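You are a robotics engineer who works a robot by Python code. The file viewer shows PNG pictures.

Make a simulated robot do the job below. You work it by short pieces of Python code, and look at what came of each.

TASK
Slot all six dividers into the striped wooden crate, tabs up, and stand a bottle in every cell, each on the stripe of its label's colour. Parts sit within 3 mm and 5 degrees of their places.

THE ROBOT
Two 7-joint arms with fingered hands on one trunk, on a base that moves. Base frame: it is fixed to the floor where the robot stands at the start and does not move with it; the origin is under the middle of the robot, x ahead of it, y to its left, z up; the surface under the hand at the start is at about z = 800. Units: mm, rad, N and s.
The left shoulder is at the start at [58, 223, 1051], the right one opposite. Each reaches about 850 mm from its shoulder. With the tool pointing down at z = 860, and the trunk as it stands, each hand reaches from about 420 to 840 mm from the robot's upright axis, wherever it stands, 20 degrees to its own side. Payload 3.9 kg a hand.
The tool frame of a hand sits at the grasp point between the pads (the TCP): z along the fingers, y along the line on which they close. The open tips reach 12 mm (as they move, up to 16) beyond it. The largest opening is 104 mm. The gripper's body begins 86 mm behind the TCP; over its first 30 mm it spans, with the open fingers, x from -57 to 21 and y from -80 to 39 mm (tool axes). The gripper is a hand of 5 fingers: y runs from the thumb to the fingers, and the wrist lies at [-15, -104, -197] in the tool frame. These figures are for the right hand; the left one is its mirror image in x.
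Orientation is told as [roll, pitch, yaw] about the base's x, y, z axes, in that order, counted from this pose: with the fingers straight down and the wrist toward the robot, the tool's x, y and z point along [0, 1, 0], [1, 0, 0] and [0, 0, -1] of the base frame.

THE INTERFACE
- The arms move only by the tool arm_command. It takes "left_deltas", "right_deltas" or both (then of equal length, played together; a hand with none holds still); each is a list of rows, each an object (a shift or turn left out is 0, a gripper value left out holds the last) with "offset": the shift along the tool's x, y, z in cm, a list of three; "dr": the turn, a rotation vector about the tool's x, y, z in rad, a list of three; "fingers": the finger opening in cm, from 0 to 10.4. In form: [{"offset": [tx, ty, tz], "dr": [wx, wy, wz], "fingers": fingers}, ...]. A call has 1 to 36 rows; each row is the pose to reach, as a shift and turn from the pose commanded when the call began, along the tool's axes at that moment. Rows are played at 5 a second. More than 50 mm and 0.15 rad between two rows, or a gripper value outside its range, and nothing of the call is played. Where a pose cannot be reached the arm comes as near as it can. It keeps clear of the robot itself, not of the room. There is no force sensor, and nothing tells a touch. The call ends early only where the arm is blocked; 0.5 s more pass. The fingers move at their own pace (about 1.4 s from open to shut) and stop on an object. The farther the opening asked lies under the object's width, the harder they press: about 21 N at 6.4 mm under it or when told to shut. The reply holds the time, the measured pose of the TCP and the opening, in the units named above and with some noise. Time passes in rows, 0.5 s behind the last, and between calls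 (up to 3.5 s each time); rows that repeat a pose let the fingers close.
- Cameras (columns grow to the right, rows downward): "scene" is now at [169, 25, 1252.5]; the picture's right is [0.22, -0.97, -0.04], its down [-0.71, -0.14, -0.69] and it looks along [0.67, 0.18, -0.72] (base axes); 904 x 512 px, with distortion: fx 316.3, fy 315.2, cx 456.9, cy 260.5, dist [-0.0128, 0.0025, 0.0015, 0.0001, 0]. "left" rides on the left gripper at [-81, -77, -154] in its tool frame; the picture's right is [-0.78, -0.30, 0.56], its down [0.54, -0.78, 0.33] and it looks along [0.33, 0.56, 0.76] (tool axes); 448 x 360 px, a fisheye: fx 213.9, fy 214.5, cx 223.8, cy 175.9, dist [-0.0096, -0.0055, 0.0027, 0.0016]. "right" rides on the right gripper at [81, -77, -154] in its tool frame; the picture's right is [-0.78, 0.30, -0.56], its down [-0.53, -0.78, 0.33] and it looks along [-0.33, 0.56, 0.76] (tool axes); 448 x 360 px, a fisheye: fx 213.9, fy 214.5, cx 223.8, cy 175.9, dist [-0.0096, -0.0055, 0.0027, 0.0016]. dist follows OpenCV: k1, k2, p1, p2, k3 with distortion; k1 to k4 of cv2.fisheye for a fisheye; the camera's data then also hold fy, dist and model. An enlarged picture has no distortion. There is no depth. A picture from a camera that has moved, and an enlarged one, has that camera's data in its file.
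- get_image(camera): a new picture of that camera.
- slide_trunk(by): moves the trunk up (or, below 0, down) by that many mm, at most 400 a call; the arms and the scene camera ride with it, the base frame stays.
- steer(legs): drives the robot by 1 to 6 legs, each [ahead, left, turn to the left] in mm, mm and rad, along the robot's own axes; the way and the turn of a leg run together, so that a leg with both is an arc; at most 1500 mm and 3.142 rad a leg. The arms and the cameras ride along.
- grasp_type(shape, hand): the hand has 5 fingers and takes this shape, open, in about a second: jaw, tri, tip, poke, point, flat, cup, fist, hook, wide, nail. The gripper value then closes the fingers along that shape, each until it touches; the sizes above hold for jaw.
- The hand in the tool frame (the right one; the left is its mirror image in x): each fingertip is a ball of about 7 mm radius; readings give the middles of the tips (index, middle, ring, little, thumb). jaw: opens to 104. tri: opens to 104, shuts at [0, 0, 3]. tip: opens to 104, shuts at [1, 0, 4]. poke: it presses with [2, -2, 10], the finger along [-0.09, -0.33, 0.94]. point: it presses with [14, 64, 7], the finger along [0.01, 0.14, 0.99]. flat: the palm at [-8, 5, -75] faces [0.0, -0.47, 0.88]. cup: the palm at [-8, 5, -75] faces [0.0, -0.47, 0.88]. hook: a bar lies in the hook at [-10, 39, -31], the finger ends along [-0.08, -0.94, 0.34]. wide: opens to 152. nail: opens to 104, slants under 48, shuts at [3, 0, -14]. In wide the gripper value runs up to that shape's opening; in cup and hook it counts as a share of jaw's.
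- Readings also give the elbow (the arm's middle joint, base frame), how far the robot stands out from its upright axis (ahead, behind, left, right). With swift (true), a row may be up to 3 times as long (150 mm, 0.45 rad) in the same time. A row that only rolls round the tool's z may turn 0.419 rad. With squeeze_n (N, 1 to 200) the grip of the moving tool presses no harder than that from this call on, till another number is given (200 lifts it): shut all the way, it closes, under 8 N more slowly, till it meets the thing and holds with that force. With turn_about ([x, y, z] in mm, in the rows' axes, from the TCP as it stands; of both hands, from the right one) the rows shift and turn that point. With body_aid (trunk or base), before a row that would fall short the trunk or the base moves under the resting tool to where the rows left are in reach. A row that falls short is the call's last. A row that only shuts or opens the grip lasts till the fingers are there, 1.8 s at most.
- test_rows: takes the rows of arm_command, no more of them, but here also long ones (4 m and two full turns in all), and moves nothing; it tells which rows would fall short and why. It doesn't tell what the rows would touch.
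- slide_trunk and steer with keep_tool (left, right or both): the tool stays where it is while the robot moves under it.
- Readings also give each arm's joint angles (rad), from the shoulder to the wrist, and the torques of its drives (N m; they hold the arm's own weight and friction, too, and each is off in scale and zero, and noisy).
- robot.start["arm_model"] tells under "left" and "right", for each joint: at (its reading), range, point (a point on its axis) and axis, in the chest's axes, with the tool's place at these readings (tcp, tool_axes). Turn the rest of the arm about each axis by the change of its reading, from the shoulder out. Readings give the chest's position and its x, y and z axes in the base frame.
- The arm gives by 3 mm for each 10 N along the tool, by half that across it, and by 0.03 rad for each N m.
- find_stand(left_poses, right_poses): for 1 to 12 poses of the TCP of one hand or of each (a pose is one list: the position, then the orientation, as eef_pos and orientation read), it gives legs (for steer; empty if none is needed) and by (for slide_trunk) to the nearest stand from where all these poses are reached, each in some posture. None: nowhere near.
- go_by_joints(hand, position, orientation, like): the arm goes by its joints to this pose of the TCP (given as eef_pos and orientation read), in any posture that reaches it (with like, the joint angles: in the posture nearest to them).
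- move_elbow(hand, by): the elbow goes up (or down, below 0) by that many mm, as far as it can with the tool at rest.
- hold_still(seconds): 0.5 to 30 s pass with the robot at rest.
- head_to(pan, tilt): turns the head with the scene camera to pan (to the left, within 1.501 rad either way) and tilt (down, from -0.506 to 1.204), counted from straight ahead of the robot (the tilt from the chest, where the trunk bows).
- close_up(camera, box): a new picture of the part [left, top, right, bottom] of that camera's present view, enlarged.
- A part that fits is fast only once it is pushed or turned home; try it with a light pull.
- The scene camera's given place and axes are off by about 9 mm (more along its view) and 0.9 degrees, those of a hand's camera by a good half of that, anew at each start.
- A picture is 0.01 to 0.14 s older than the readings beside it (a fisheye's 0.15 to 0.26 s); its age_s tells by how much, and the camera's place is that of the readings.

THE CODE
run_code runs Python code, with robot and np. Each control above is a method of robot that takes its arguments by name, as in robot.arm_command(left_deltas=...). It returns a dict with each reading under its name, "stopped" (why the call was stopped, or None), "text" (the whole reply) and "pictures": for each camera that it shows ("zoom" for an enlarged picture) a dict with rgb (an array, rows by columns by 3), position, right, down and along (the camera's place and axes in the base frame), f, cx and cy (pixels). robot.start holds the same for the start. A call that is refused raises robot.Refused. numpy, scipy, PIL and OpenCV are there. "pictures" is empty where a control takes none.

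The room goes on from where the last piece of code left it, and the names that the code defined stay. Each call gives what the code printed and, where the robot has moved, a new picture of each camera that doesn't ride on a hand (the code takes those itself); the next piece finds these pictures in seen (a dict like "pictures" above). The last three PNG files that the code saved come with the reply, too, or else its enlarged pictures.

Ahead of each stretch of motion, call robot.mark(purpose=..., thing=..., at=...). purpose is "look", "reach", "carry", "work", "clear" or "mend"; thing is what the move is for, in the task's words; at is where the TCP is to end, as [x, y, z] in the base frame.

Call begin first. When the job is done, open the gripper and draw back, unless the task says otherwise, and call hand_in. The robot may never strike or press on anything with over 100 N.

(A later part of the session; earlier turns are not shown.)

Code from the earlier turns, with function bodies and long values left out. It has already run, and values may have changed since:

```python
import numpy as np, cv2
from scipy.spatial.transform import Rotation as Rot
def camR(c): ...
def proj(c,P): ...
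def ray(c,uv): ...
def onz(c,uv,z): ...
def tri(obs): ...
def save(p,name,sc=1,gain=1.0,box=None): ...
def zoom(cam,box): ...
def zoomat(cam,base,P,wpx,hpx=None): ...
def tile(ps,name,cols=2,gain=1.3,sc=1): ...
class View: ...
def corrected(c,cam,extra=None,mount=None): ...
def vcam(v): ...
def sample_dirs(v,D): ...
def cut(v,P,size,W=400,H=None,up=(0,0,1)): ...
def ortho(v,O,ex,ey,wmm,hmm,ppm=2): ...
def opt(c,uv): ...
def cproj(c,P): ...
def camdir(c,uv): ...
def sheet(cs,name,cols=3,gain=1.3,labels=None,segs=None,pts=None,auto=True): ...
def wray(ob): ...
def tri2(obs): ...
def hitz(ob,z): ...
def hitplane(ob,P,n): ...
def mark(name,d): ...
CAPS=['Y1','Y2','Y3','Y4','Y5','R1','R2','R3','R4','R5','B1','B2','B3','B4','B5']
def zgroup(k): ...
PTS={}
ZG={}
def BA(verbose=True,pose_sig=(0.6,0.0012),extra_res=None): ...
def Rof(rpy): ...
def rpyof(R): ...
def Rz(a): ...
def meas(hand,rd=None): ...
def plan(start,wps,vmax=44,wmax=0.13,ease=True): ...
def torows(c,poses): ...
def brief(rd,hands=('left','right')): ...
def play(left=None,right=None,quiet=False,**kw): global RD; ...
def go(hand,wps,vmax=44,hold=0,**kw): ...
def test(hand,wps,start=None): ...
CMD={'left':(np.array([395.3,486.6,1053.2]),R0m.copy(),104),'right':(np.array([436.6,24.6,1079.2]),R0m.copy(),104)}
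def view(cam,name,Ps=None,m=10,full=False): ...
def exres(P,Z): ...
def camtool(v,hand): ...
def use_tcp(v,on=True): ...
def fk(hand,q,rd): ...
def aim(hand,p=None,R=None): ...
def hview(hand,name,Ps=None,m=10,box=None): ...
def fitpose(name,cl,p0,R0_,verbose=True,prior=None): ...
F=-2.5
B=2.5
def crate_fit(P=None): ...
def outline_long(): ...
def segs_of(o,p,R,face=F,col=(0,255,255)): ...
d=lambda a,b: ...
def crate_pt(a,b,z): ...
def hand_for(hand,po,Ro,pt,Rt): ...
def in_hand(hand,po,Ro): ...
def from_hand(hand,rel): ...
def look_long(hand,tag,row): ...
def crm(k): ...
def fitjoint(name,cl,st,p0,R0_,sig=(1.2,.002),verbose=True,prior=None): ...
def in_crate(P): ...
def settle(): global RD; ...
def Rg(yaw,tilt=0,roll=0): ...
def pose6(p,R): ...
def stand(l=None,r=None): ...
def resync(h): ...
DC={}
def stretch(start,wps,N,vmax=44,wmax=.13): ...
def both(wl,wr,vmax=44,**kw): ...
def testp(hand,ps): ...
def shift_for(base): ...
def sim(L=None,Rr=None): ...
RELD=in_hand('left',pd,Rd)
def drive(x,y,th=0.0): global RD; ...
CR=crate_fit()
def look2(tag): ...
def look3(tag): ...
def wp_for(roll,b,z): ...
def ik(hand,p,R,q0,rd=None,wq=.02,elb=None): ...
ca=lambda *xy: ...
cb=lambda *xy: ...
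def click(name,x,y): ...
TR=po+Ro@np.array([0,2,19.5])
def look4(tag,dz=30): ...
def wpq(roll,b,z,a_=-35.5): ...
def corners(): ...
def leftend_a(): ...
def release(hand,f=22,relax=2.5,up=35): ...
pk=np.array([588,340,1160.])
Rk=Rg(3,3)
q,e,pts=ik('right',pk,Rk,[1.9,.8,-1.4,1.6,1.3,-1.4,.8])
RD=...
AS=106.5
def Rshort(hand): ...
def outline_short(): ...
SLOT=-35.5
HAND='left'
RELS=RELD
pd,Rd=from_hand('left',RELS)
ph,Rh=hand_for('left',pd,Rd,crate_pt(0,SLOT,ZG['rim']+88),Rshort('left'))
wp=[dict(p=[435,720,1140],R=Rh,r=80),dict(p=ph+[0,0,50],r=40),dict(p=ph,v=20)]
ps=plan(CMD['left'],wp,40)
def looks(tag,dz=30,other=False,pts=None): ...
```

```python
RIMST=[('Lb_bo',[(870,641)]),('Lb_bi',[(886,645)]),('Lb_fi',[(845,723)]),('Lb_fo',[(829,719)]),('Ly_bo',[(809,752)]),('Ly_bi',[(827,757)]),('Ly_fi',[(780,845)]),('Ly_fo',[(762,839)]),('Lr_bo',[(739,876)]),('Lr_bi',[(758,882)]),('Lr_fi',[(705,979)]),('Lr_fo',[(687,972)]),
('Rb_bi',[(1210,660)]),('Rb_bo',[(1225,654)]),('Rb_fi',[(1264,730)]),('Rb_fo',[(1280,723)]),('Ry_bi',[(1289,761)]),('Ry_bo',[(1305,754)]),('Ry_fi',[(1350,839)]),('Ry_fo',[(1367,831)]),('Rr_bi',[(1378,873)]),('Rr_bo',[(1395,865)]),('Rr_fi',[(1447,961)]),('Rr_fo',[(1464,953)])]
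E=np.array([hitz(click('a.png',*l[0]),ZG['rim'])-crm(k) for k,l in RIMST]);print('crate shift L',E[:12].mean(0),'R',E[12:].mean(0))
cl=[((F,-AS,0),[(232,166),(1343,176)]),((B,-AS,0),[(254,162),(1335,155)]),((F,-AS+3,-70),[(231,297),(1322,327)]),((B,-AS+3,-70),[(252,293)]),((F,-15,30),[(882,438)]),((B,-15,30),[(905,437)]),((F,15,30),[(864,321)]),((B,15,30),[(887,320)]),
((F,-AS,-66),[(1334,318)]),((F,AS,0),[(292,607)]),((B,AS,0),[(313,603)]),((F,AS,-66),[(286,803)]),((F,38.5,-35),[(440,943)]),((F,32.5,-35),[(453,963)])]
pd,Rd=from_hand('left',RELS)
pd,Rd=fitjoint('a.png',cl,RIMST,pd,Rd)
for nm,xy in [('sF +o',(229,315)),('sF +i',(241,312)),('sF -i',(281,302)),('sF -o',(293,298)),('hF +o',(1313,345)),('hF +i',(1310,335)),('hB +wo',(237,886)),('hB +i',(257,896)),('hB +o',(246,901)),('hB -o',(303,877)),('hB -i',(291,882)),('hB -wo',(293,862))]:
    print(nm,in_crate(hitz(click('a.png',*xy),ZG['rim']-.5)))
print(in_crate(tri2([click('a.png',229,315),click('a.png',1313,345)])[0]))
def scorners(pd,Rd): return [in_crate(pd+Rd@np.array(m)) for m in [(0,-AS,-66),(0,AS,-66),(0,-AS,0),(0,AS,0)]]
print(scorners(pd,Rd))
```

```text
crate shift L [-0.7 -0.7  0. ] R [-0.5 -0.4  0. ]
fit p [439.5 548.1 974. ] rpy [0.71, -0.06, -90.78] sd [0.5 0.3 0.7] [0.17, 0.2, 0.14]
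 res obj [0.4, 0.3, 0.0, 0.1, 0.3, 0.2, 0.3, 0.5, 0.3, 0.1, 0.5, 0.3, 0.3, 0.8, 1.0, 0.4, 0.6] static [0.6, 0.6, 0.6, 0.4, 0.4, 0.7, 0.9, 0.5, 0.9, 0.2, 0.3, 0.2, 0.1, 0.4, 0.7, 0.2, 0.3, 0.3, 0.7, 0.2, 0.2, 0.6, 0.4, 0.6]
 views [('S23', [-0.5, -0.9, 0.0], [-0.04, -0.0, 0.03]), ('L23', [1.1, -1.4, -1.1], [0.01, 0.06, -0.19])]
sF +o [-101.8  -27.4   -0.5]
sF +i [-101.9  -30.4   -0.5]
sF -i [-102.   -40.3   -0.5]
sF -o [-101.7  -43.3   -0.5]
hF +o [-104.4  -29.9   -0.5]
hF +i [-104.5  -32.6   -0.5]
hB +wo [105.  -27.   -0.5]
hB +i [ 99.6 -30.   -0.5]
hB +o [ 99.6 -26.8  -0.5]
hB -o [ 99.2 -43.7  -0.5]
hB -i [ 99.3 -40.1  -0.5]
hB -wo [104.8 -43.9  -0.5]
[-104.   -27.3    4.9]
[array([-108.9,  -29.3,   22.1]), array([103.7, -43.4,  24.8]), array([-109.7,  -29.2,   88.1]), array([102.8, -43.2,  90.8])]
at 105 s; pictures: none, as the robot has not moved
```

```python
def gp(side,lat,tip=True):
    """side -1 front, +1 back; lat: offset along b from the slot"""
    return crate_pt(side*(101.7 if tip else 107.5),SLOT+lat,ZG['rim']-.5)
st=RIMST+[(gp(-1,8.1),[(229,315),(1313,345)]),(gp(-1,5.1),[(241,312),(1310,335)]),(gp(-1,-5.1),[(281,302)]),(gp(-1,-8.1),[(293,298)]),(gp(1,8.1),[(246,901)]),(gp(1,5.1),[(257,896)]),(gp(1,-8.1),[(303,877)]),(gp(1,-5.1),[(291,882)]),(gp(1,8.1,False),[(237,886)]),(gp(1,-8.1,False),[(293,862)])]
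pd,Rd=fitjoint('a.png',cl,st,pd,Rd);print(scorners(pd,Rd))
RELS=in_hand(HAND,pd,Rd)
def wps(tilt,a_,z,end=-1):
    """end -1: the front lower corner leads, at crate a=a_, height z over the rim; tilt>0 raises the other end"""
    pd_,Rd_=from_hand(HAND,RELS); Rt=Rshort(HAND)
    Rt=Rot.from_rotvec(Rz(CR[2])[:,1]*np.radians(tilt)*end).as_matrix()@Rt
    Qs=np.array([0,AS*end*(1 if HAND=='left' else -1),-66.])
    return aim(HAND,*hand_for(HAND,pd_,Rd_,crate_pt(a_,SLOT,ZG['rim']+z)-Rt@Qs,Rt))
play(**{HAND:plan(CMD[HAND],[dict(**wps(2.5,-105.6,9),v=6)],wmax=.03)},quiet=True);settle();brief(RD,[HAND]);print(RD[HAND+'_fingertips'])
pd,Rd=from_hand(HAND,RELS);print(scorners(pd,Rd))
Vs,Vh=looks('24',25,pts=[pd+Rd@np.array(m) for m in [(F,-AS,0),(F,AS,0),(F,-AS,-66),(F,AS,-66)]])
```

```text
fit p [441.  548.  972.6] rpy [1.43, -0.03, -90.78] sd [0.2 0.2 0.4] [0.16, 0.13, 0.11]
 res obj [0.6, 0.2, 0.2, 0.3, 1.3, 0.7, 1.3, 0.7, 0.4, 0.1, 0.5, 0.7, 0.1, 0.7, 0.9, 0.3, 0.9] static [0.6, 0.6, 0.6, 0.4, 0.4, 0.7, 0.9, 0.5, 0.9, 0.2, 0.4, 0.2, 0.1, 0.4, 0.8, 0.2, 0.4, 0.3, 0.7, 0.2, 0.3, 0.5, 0.4, 0.5, 0.1, 1.2, 0.1, 0.9, 0.4, 0.3, 0.5, 0.3, 0.4, 0.4, 0.2, 0.6]
 views [('S23', [-0.6, -1.1, 0.1], [-0.06, 0.01, 0.02]), ('L23', [0.7, -0.1, -0.0], [-0.03, -0.01, 0.24])]
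[array([-106.5,  -29.5,   19.4]), array([106. , -43.6,  24.7]), array([-108.2,  -29.4,   85.4]), array([104.3, -43.4,  90.7])]
left pos [438.1 548.5 984.7] rpy deg [-0.57, -2.69, -89.44] grip 0.0 | err [-1.5 -1.   0.6] [0.19, 0.31, -0.29] elbow [328.3, 935.8, 1128.0]
t 106.5 stopped None base [17.8, 598.6, 0.01] chest [-4.4, 595.9, 1208.2]
[[-5.9, 8.9, 4.0], [11.1, 7.8, 4.2], [27.3, 3.4, -0.4], [41.6, 6.0, -11.4], [0.3, -7.1, 2.9]]
[array([-106. ,  -35. ,    9.3]), array([106.8, -35.8,  17.6]), array([-108.6,  -35.4,   75.2]), array([104.2, -36.2,  83.6])]
at 107 s; pictures: scene, a.png
```

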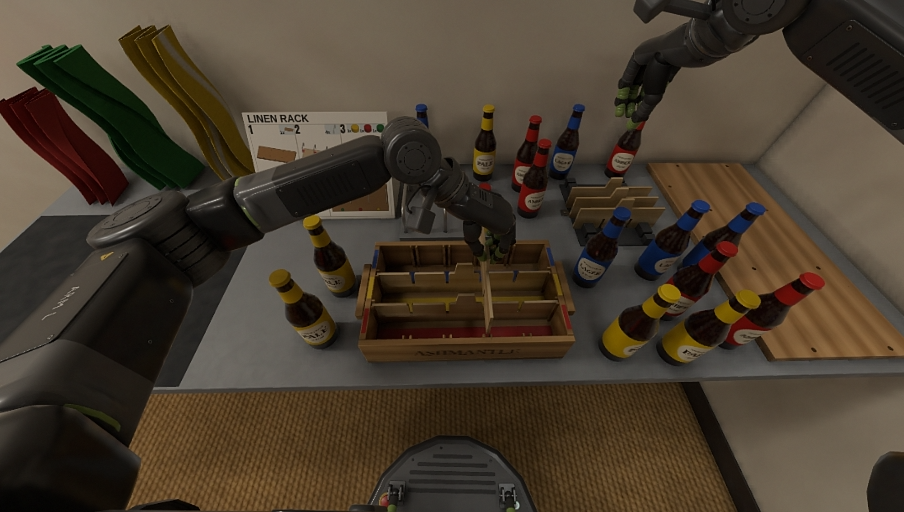

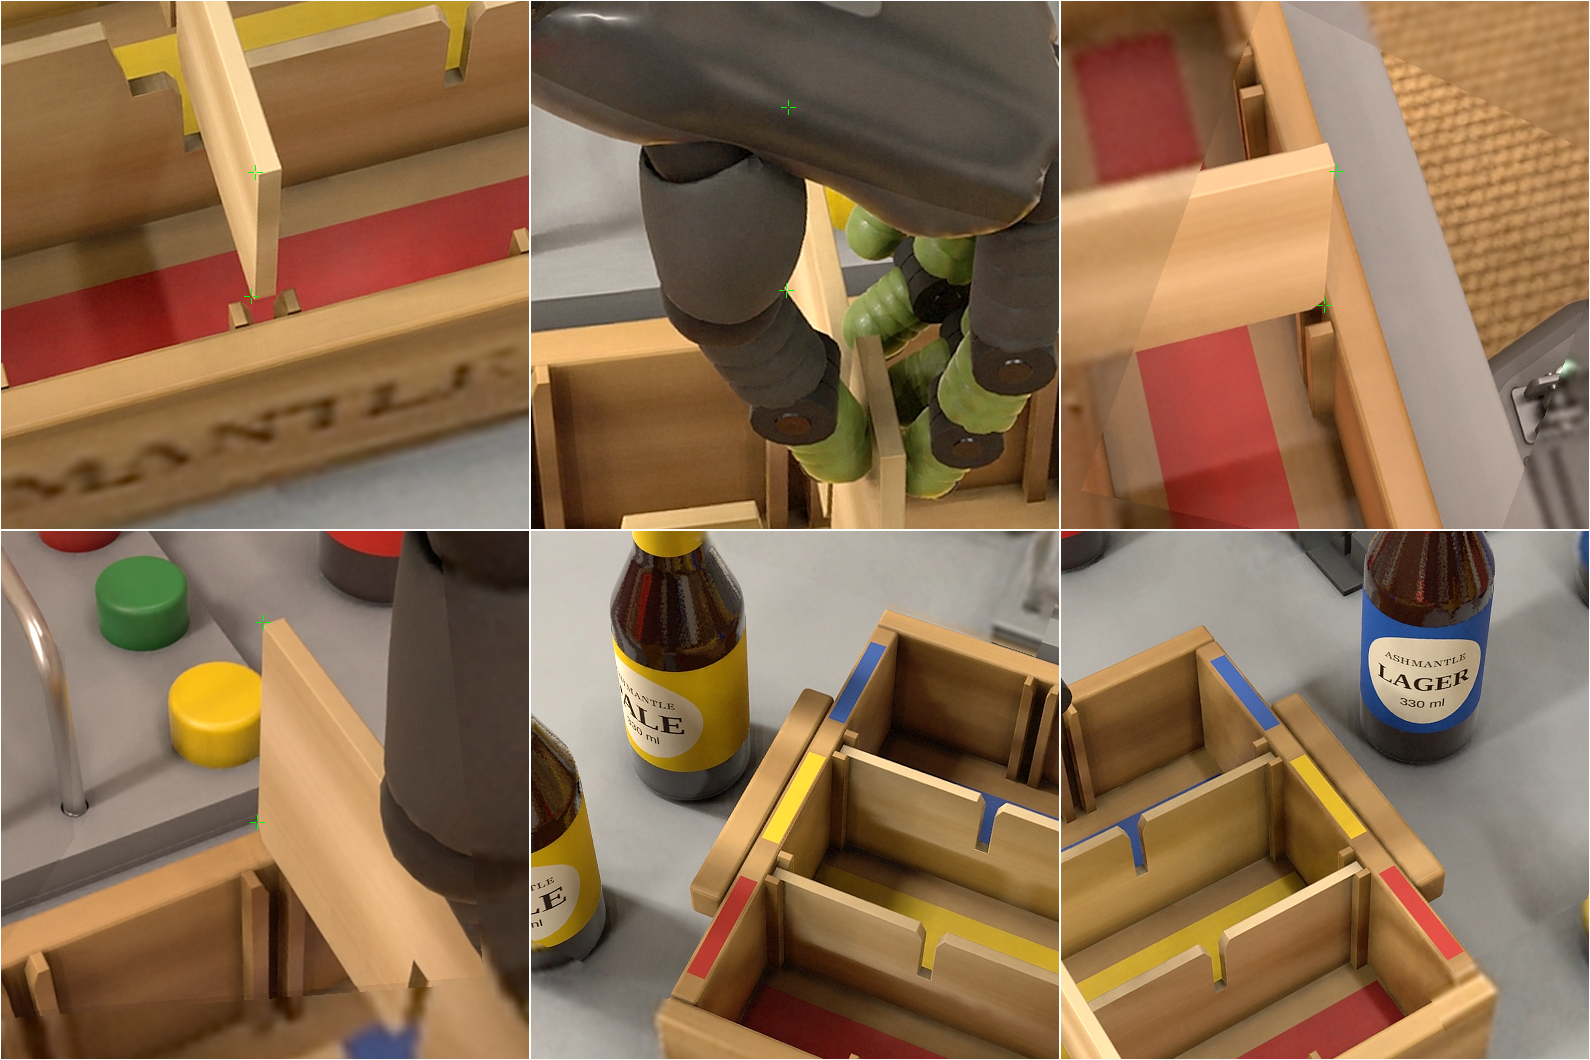

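```python
def enter():
    go(HAND,[dict(**wps(2.5,-105.6,3),v=4),dict(**wps(2.5,-105.8,-3),v=3),dict(**wps(2.2,-106.7,-6),v=3),dict(**wps(1,-106.7,-12),v=3),dict(**wps(0,-106.5,-18),v=4)],quiet=True);settle();brief(RD,[HAND]);print(RD[HAND+'_fingertips'])
    pd,Rd=from_hand(HAND,RELS);print(scorners(pd,Rd));return pd,Rd
pd,Rd=enter()
def lookq(tag,pts=None,dz=15):
    PF=crate_pt(-107,SLOT,886);PB=crate_pt(107,SLOT,886)
    Vs=view('scene','S'+tag,[[PF+[0,-30,-20],PF+[0,30,60],PB+[0,-30,-30],PB+[0,30,60]]],8)
    Vh=hview(HAND,HAND[0].upper()+tag,[[PF+[0,-30,-20],PF+[0,30,60]],[PB+[0,-30,-40],PB+[0,30,60],crate_pt(35,SLOT,860)]],14)
    sheet([cut(Vs,crate_pt(-60,SLOT,886+dz),170,530),cut(Vh,PF+[0,0,dz],130,530),cut(Vh,PB+[-20,0,dz],160,530)],'a.png',pts=pts)
    return Vs,Vh
Vs,Vh=lookq('25',[pd+Rd@np.array(m) for m in [(F,-AS,0),(F,AS,0)]])
```

```text
left pos [440.6 550.2 953.9] rpy deg [-2.69, -3.09, -88.75] grip 0.1 | err [-2.   0.1  1.1] [0.2, 0.19, 0.09] elbow [325.2, 933.4, 1110.4]
t 109.5 stopped None base [17.8, 598.6, 0.01] chest [-4.4, 595.9, 1208.2]
[[-5.9, 8.9, 4.0], [11.1, 7.8, 4.2], [27.3, 3.4, -0.4], [41.6, 6.0, -11.4], [0.3, -7.1, 2.9]]
[array([-106.7,  -35. ,  -17.7]), array([106.3, -33.6, -17.3]), array([-106.9,  -35.1,   48.3]), array([106.1, -33.6,  48.7])]
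at 110 s; pictures: scene, a.png
```

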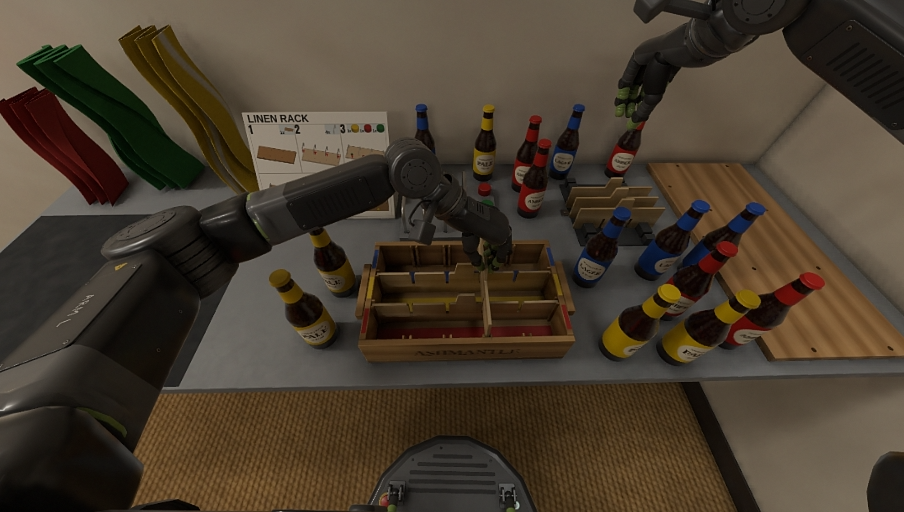

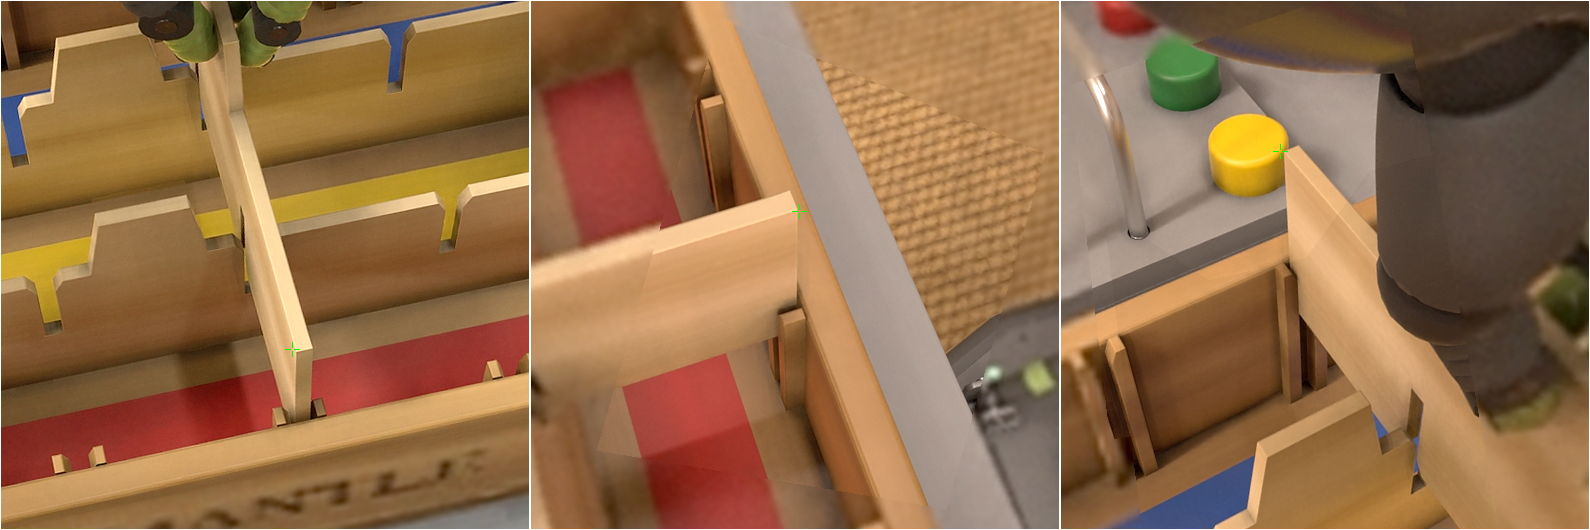

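```python
RD=robot.move_elbow(hand='left',by=60);brief(RD,['left'])
def home():
    pd,Rd=from_hand(HAND,RELS);cc=in_crate(pd);dz=cc[2]+5
    sh=Rz(CR[2])@np.array([-cc[0],SLOT-cc[1],0]);c=CMD[HAND][0]+sh*.7
    go(HAND,[dict(p=c+[0,0,-10],v=7),dict(p=c+[0,0,-dz+8],v=9),dict(p=c+[0,0,-dz-2.5],v=4)],quiet=True);settle();brief(RD,[HAND]);print(RD[HAND+'_fingertips'])
    pd,Rd=from_hand(HAND,RELS);print(scorners(pd,Rd));return pd,Rd
pd,Rd=home()
Vs,Vh=lookq('26',[crate_pt(s*AS,SLOT+2.5,ZG['rim']-5) for s in(1,-1)],-15)
```

```text
left pos [440.5 549.8 954. ] rpy deg [-2.69, -2.98, -88.87] grip 0.6 | err [-2.1 -0.3  1.2] [0.32, 0.19, -0.02] elbow [335.6, 941.6, 1169.8]
t 110.5 stopped None base [17.8, 598.5, 0.01] chest [-4.7, 595.7, 1209.1]
left pos [442.6 549.3 899.7] rpy deg [-2.46, -3.15, -88.69] grip 1.0 | err [-0.4 -0.2  3. ] [0.15, -0.04, 0.16] elbow [331.1, 935.7, 1137.8]
t 113.3 stopped None base [17.8, 598.6, 0.01] chest [-4.5, 596.3, 1209.8]
[[-5.5, 8.8, 4.0], [10.8, 8.3, 2.8], [27.3, 3.4, -0.4], [41.6, 6.0, -11.4], [-1.2, -6.8, 3.9]]
[array([-104.4,  -36.3,  -72.3]), array([108.5, -34.5, -71. ]), array([-104.8,  -36.2,   -6.3]), array([108.1, -34.5,  -5. ])]
at 113 s; pictures: scene, a.png
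```

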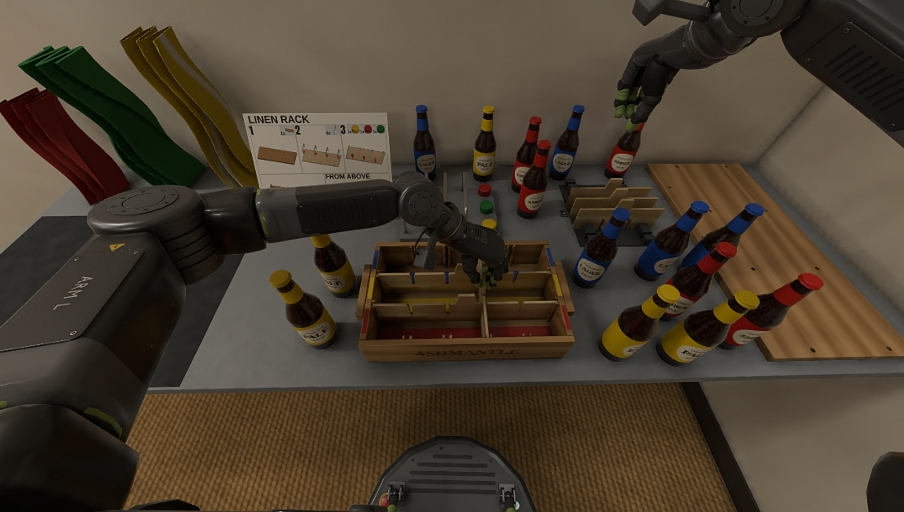

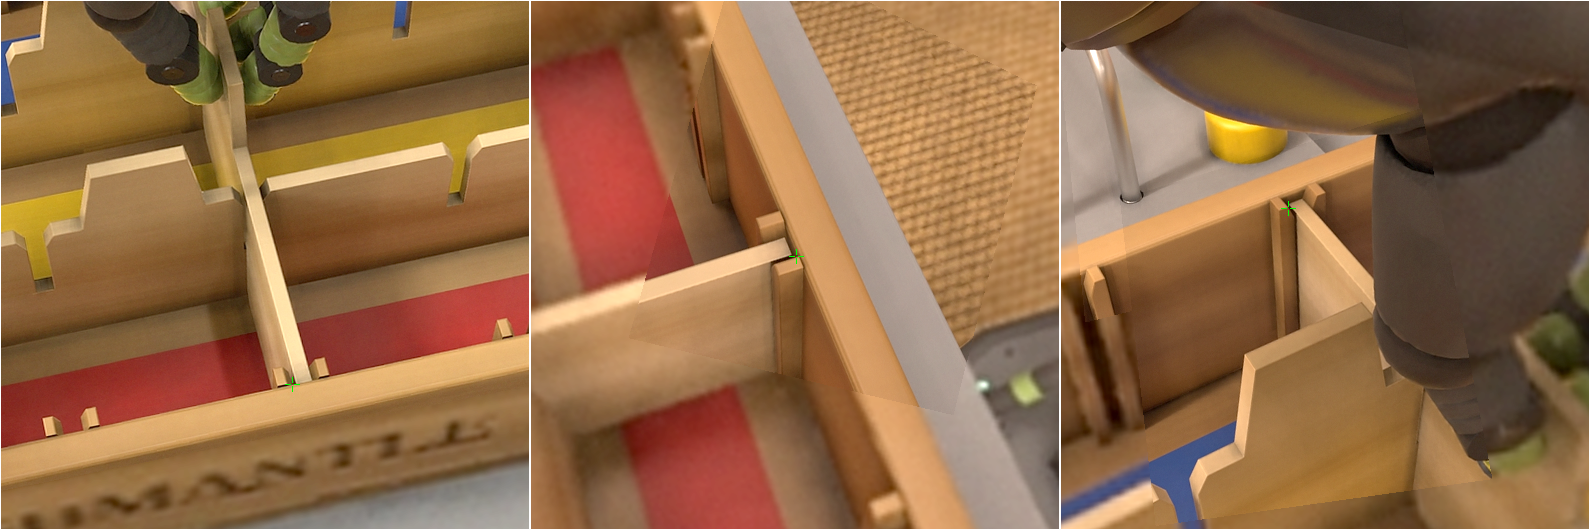

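```python
robot.mark(purpose='clear',thing='first short divider',at=[450,980,1140])
if release('left',20):
    c=CMD['left'][0]
    go('left',[dict(p=c+[0,0,60],v=24,r=30),dict(p=[445,690,1120],r=90),dict(p=[460,980,1140],R=Rg(-55,5),f=40)],vmax=44)
    robot.mark(purpose='reach',thing='second short divider',at=[688,197,894])
    drive(70,490);brief(RD)
    for i in '234':
        u=PTS['D%s_l'%i]-PTS['D%s_r'%i];yaw=np.arctan2(-u[0],u[1]);DC[i]=((PTS['D%s_l'%i]+PTS['D%s_r'%i])/2+Rz(yaw)@[2.5,0,0],yaw);print(i,DC[i][0],np.degrees(yaw))
    L=[(CMD['left'][0],CMD['left'][1])]
    for i,b in (('2',106.5),('3',35.5),('4',-106.5)):
        g=DC[i][0]+[0,2,19];t=crate_pt(0,b,899)
        sim(None,[(g+[0,0,150],Rg(3,2)),(g,Rg(3,2)),(g+[0,0,235],Rg(3,2)),(t+[60,-80,235],Rg(60,4)),(t+[0,0,100],Rg(93,4)),(t,Rg(93,4))])
```

```text
open 18.5 [[-6.3, 17.3, 3.7], [11.1, 16.6, 4.5], [26.7, 17.0, -0.2], [43.4, 19.2, -12.2], [0.4, -17.8, 3.0]]
left pos [ 459.9  981.8 1140.2] rpy deg [-0.34, -4.7, -55.29] grip 38.7 | err [-0.1  1.8  0.2] [0.05, 0.45, -0.32] elbow [125.0, 1134.4, 1222.2]
t 118.6 stopped None base [17.8, 598.5, 0.01] chest [-4.2, 598.2, 1211.9]
left pos [ 511.8  869.7 1142.2] rpy deg [-0.23, -4.87, -55.0] grip 38.6 | err [0. 0. 0.] [0.0, 0.0, 0.0] elbow [172.8, 1026.1, 1223.8]
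right pos [ 642.   228.5 1158.9] rpy deg [0.11, -2.92, 2.98] grip 21.0 | err [0. 0. 0.] [0.0, 0.0, 0.0] elbow [304.0, 24.7, 1256.6]
t 120.3 stopped None base [68.1, 486.8, 0.006] chest [48.5, 487.2, 1213.7]
2 [689.5 194.8 874.8] 2.9806342832777113
3 [729.4 196.8 874.8] 3.065540714879992
4 [769.3 198.8 874.9] 3.323156941592149
every row is in reach
every row is in reach
every row is in reach
at 120 s; pictures: scene
```

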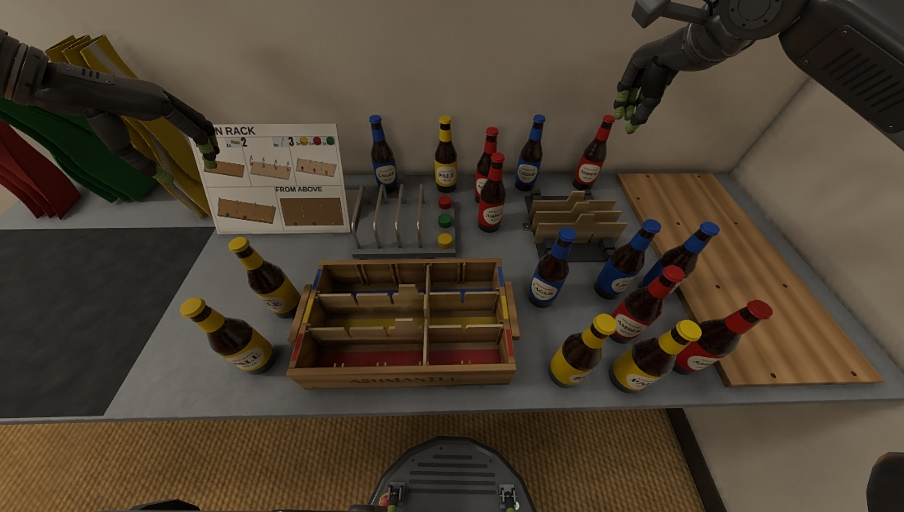

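```python
settle()
Vs=view('scene','S27');Vs.cover([170,105,780,390]);VS27=Vs
ks=['B4','Y3','R4','R3','B5','R5','B1','B2','B3','R1','R2','Y1','Y2','Y4','Y5']
sheet([cut(Vs,PTS[k],50,300) for k in ks],'a.png',cols=5,labels=ks)
sheet([cut(Vs,DC['3'][0]+[0,0,15],130,600),cut(Vs,DC['3'][0]+[0,90,0],130,600),cut(Vs,crate_pt(0,184,885),230,600),cut(Vs,crate_pt(0,-184,885),230,600)],'b.png',cols=2)
```

```text
at 121 s; pictures: scene, a.png, b.png
```

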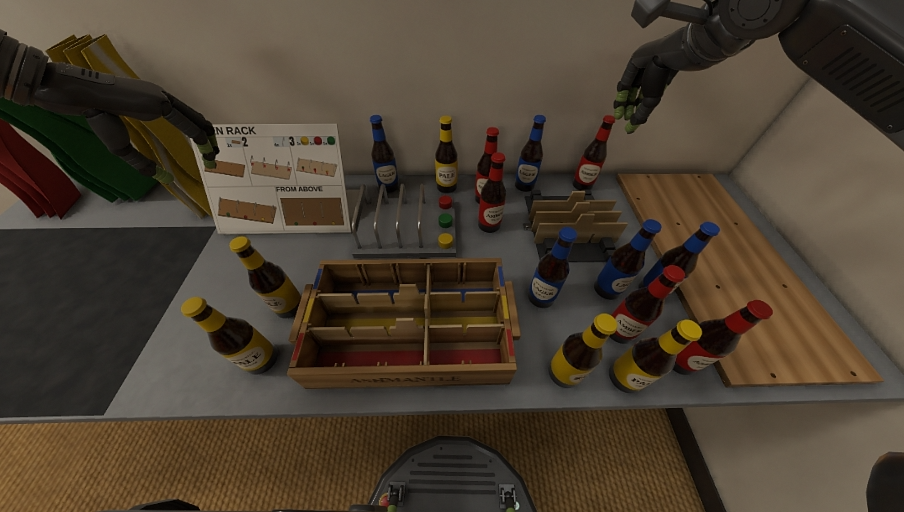

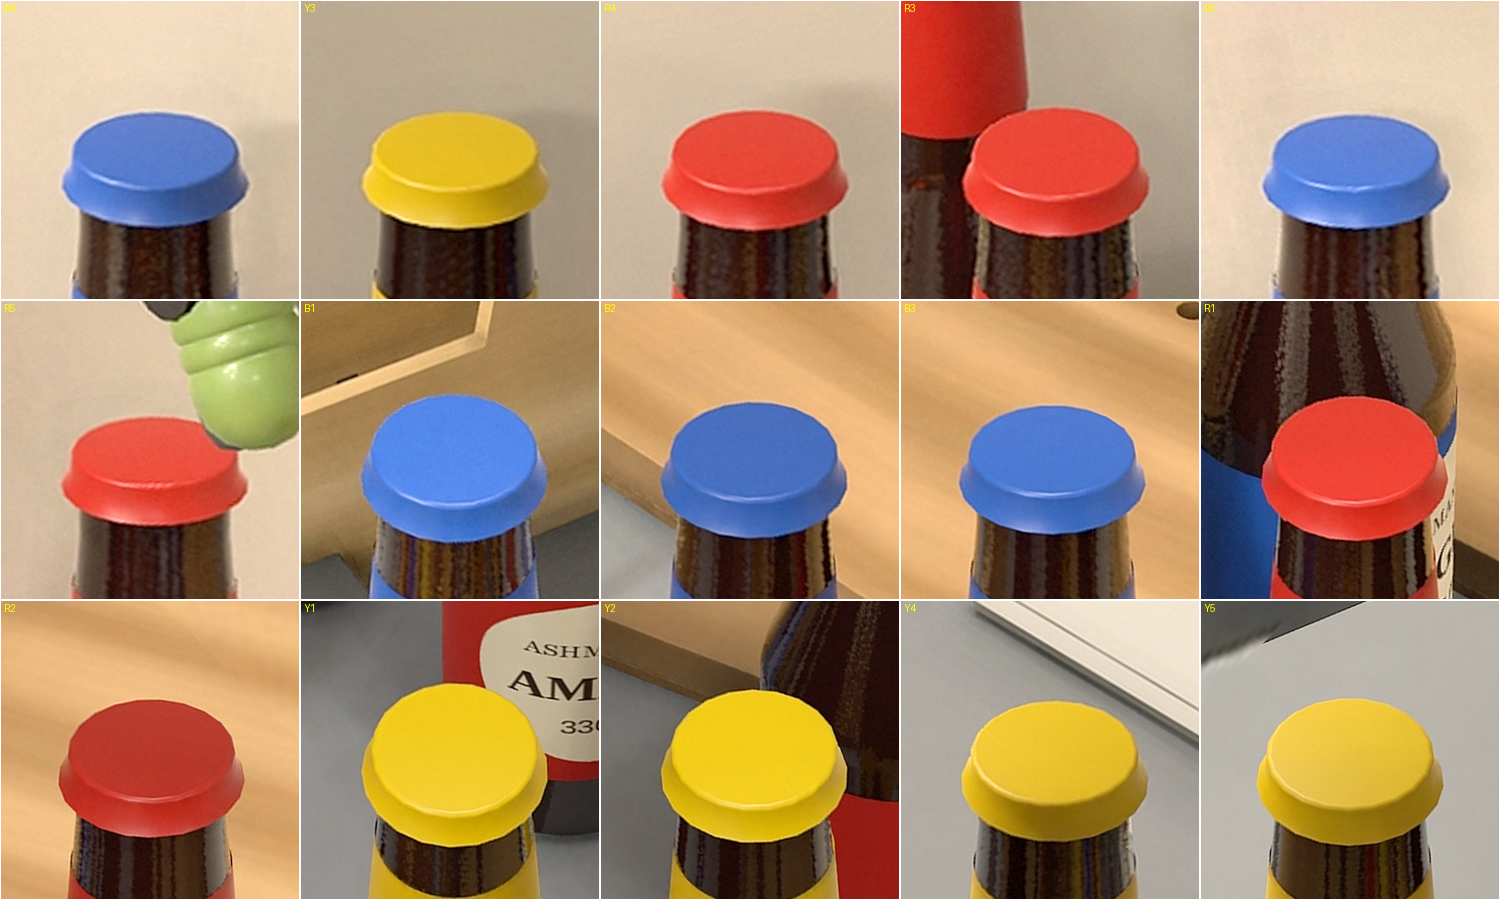

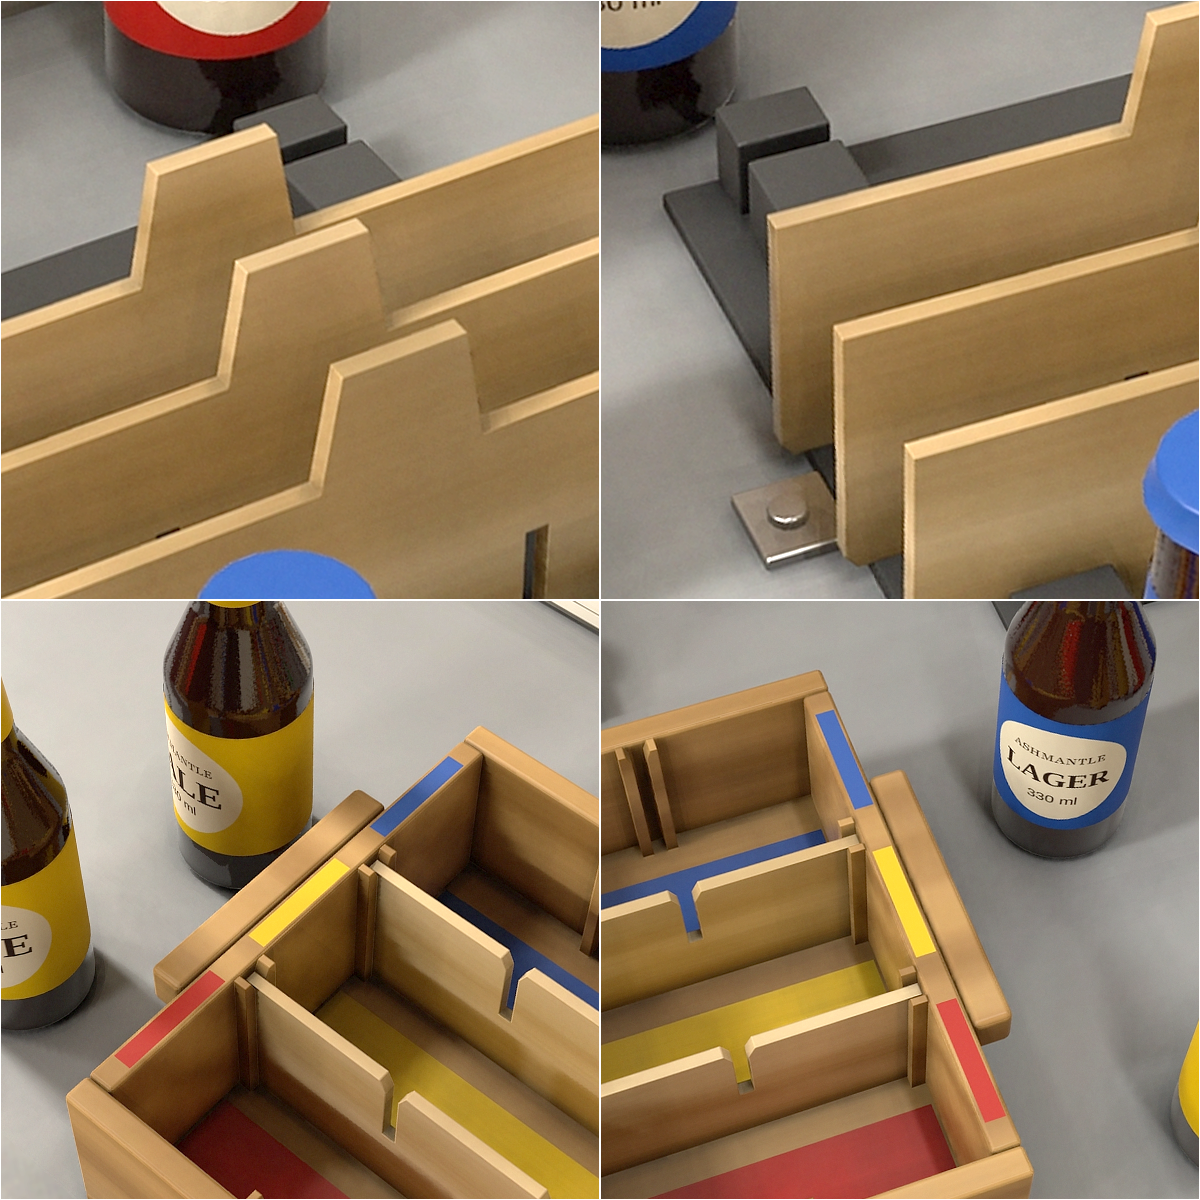

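```python
mark('a.png',{'B4':[(155,151)],'Y3':[(455,151)],'R4':[(755,152)],'R3':[(1056,154)],'B5':[(1356,152)],'R5':[(154,451)],'B1':[(454,450)],'B2':[(754,451)],'B3':[(1052,451)],'R1':[(1354,451)],'R2':[(151,749)],'Y1':[(454,749)],'Y2':[(754,748)],'Y4':[(1054,753)],'Y5':[(1350,754)]})
mark('b.png',{'D4_tl':[(158,175)],'D4_tr':[(277,136)],'D3_tl':[(246,273)],'D3_tr':[(368,231)],'D2_tl':[(343,378)],'D2_tr':[(467,333)],'D4_l':[(775,226)],'D3_l':[(843,338)],'D2_l':[(915,459)]})
RIM27=[('Lb_bo',[(449,757)]),('Lb_bi',[(464,765)]),('Lb_fi',[(385,838)]),('Lb_fo',[(369,828)]),('Ly_bo',[(335,859)]),('Ly_bi',[(350,868)]),('Ly_fi',[(263,948)]),('Ly_fo',[(247,938)]),('Lr_bo',[(209,971)]),('Lr_bi',[(225,981)]),('Lr_fi',[(129,1068)]),('Lr_fo',[(114,1057)]),
('Rb_bi',[(815,714)]),('Rb_bo',[(833,710)]),('Rb_fi',[(855,810)]),('Rb_fo',[(873,806)]),('Ry_bi',[(871,850)]),('Ry_bo',[(890,846)]),('Ry_fi',[(915,957)]),('Ry_fo',[(935,953)]),('Rr_bi',[(934,1003)]),('Rr_bo',[(954,999)]),('Rr_fi',[(984,1122)]),('Rr_fo',[(1005,1117)])]
BA(False,extra_res=exres);CR=crate_fit();print(VS27.extra[:3],np.degrees(VS27.extra[3:]))
E=np.array([hitz(click('b.png',*l[0]),ZG['rim'])-crm(k) for k,l in RIM27]);print('crate shift L',E[:12].mean(0),'R',E[12:].mean(0))
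for k in CAPS: print(k,PTS[k])
for i in '234':
    u=PTS['D%s_l'%i]-PTS['D%s_r'%i];yaw=np.arctan2(-u[0],u[1]);DC[i]=((PTS['D%s_l'%i]+PTS['D%s_r'%i])/2+Rz(yaw)@[2.5,0,0],yaw);print(i,DC[i][0],np.degrees(yaw),(PTS['D%s_tl'%i]+PTS['D%s_tr'%i])/2)
def reach_short(i,via=[],tilt=2):
    global TR
    TR=DC[i][0]+Rz(DC[i][1])@[0,2,19.5];Rt=Rg(np.degrees(DC[i][1]),tilt)
    go('right',via+[dict(p=TR+[0,0,170],R=Rt,f=13,r=60),dict(p=TR+[0,0,30],v=34)]);print(RD['right_joint angles'])
reach_short('2')
```

```text
rms 0.39 bad [('cr_Rb_bi', 'S0', np.float64(1.0)), ('D4_l', 'S27', np.float64(1.1)), ('Y1', 'L10', np.float64(1.6)), ('cr_Lb_fi', 'S0', np.float64(1.1)), ('cr_Rb_fi', 'L10', np.float64(1.4)), ('cr_Ry_bo', 'L2', np.float64(1.0)), ('cr_Ry_bo', 'S10', np.float64(1.0))]
scene [-0.9 -1.7 -7.4] [0.22, -0.0, -1.3] sd [0.5 0.7 0.7] [0.04, 0.04, 0.04]
left [-0.6  4.7 -7.3] [0.35, 0.4, -0.17] sd [0.7 0.7 0.8] [0.06, 0.06, 0.06]
right [ 1.7 -0.5  5.3] [-0.17, 0.18, 0.13] sd [0.8 0.7 0.8] [0.08, 0.08, 0.07]
{'board': np.float64(818.4), 'cap': np.float64(1014.4), 'dtab': np.float64(904.3), 'dtop': np.float64(874.9), 'knob': np.float64(835.9), 'ltab': np.float64(900.3), 'rim': np.float64(884.7)}
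crate [440.9 584.4] 2.99 [71.01, 25.15, 180.76, 188.33] maxres 0.46
[-0.4 -0.2 -0.1] [-0. -0. -0.]
crate shift L [-0.5 -0.2  0. ] R [-0.1  0.2  0. ]
Y1 [ 357.1  282.1 1014.4]
Y2 [ 351.2  166.4 1014.3]
Y3 [ 898.6  532.3 1014.4]
Y4 [ 482.8  855.3 1014.5]
Y5 [ 364.7  868.9 1014.5]
R1 [ 448.7  149.2 1014.3]
R2 [ 387.7   45.8 1014.3]
R3 [ 746.3  411.8 1014.6]
R4 [ 850.4  419.2 1014.5]
R5 [ 925.7  122.7 1014.4]
B1 [ 526.   303.1 1014.6]
B2 [ 552.4  147.4 1014.5]
B3 [ 550.5   44.3 1014.4]
B4 [ 893.5  703.9 1014.4]
B5 [ 916.1  298.9 1014.4]
2 [689.4 194.8 874.9] 2.988917215675047 [687.4 194.5 904.4]
3 [729.3 196.8 875. ] 3.0516520128703766 [727.4 196.5 904.4]
4 [769.3 198.9 875. ] 3.243207294955805 [767.8 198.9 904.3]
right pos [689.4 199.  926. ] rpy deg [-0.06, -2.23, 3.21] grip 15.4 | err [0.1 2.2 1.6] [-0.04, -0.24, 0.22] elbow [313.1, 32.1, 1161.9]
t 122.9 stopped None base [68.1, 487.0, 0.006] chest [48.8, 489.8, 1211.6]
[1.365, 0.855, -1.517, 1.412, 1.021, -0.864, 0.695]
at 123 s; pictures: scene
```

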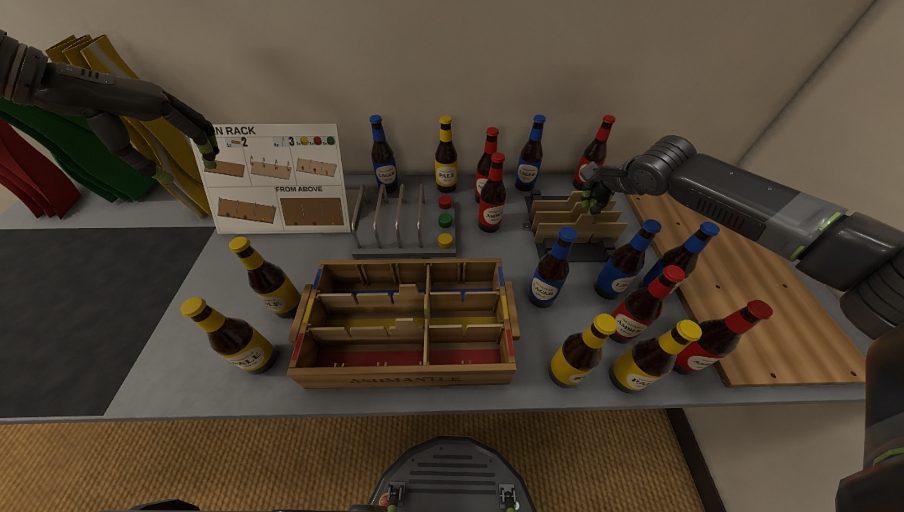

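```python
def grab_short():
    e=meas('right')[0]-CMD['right'][0]
    go('right',[dict(p=TR-e,v=12)],quiet=True)
    er=meas('right')[0]-TR;print('offset',er,RD['right_grip_width'],RD['right_elbow'])
    if np.abs(er).max()>3.5 or RD['stopped']: return False
    cr_=CMD['right']
    play(right=[(cr_[0]-er*.8,cr_[1],9),(cr_[0]-er*.8,cr_[1],0),(cr_[0]-er*.8,cr_[1],0)],squeeze_n=9)
    print(RD['right_fingertips'])
    return RD['right_grip_width']<5
def carry_short(i,slot):
    global SLOT,HAND,RELS
    SLOT=slot;HAND='right'
    RELS=in_hand('right',DC[i][0],Rz(DC[i][1]))
    robot.mark(purpose='carry',thing='short divider',at=crate_pt(0,SLOT,899).round(1).tolist())
    ph,Rh=hand_for('right',DC[i][0],Rz(DC[i][1]),crate_pt(0,SLOT,ZG['rim']+88),Rshort('right'))
    c=CMD['right'][0]
    ymid=min(ph[1]-40,470)
    wp=[dict(p=c+[0,0,35],v=13),dict(p=c+[0,0,215],v=40,r=40),dict(p=[(c[0]+2*ph[0])/3,(c[1]+2*ph[1])/3,1135],R=Rg(62,3),r=70),dict(p=ph+[0,0,110],R=Rh,r=50),dict(p=ph,v=24)]
    ps=plan(CMD['right'],wp,40,wmax=.11);testp('right',ps)
    play(right=ps,quiet=True);settle();brief(RD,['right']);print(RD['right_fingertips'],RD['right_joint angles'])
if grab_short():
    carry_short('2',106.5)
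    Vs,Vh=looks('28')
```

```text
offset [-0.9 -1.6 -2. ] 15.4 [314.5, 38.7, 1143.5]
right pos [688.9 196.7 896. ] rpy deg [-0.11, -2.12, 3.09] grip 0.5 | err [-1.   0.9  1.5] [-0.11, -0.13, 0.1] elbow [311.9, 35.6, 1150.1]
t 125.6 stopped None base [68.1, 487.0, 0.006] chest [49.0, 489.8, 1211.6]
[[5.8, 6.9, 4.6], [-10.8, 8.6, 3.9], [-26.6, 2.4, 1.3], [-42.4, 4.3, -12.5], [0.1, -8.1, 3.1]]
right 27 every row is in reach
right pos [432.3 692.5 993.2] rpy deg [-0.17, -2.01, 93.11] grip 0.7 | err [-1.1  2.3 -0.5] [-0.11, -0.06, 0.0] elbow [410.6, 278.4, 1167.0]
t 132.0 stopped None base [68.1, 487.0, 0.006] chest [47.2, 490.5, 1215.3]
[[5.7, 5.8, 4.4], [-11.3, 6.7, 2.9], [-26.6, 2.4, 1.3], [-42.6, 2.7, -11.7], [0.1, -8.1, 3.1]] [1.428, 0.024, -1.471, 1.534, 1.497, -0.983, -0.147]
at 132 s; pictures: scene, a.png
```

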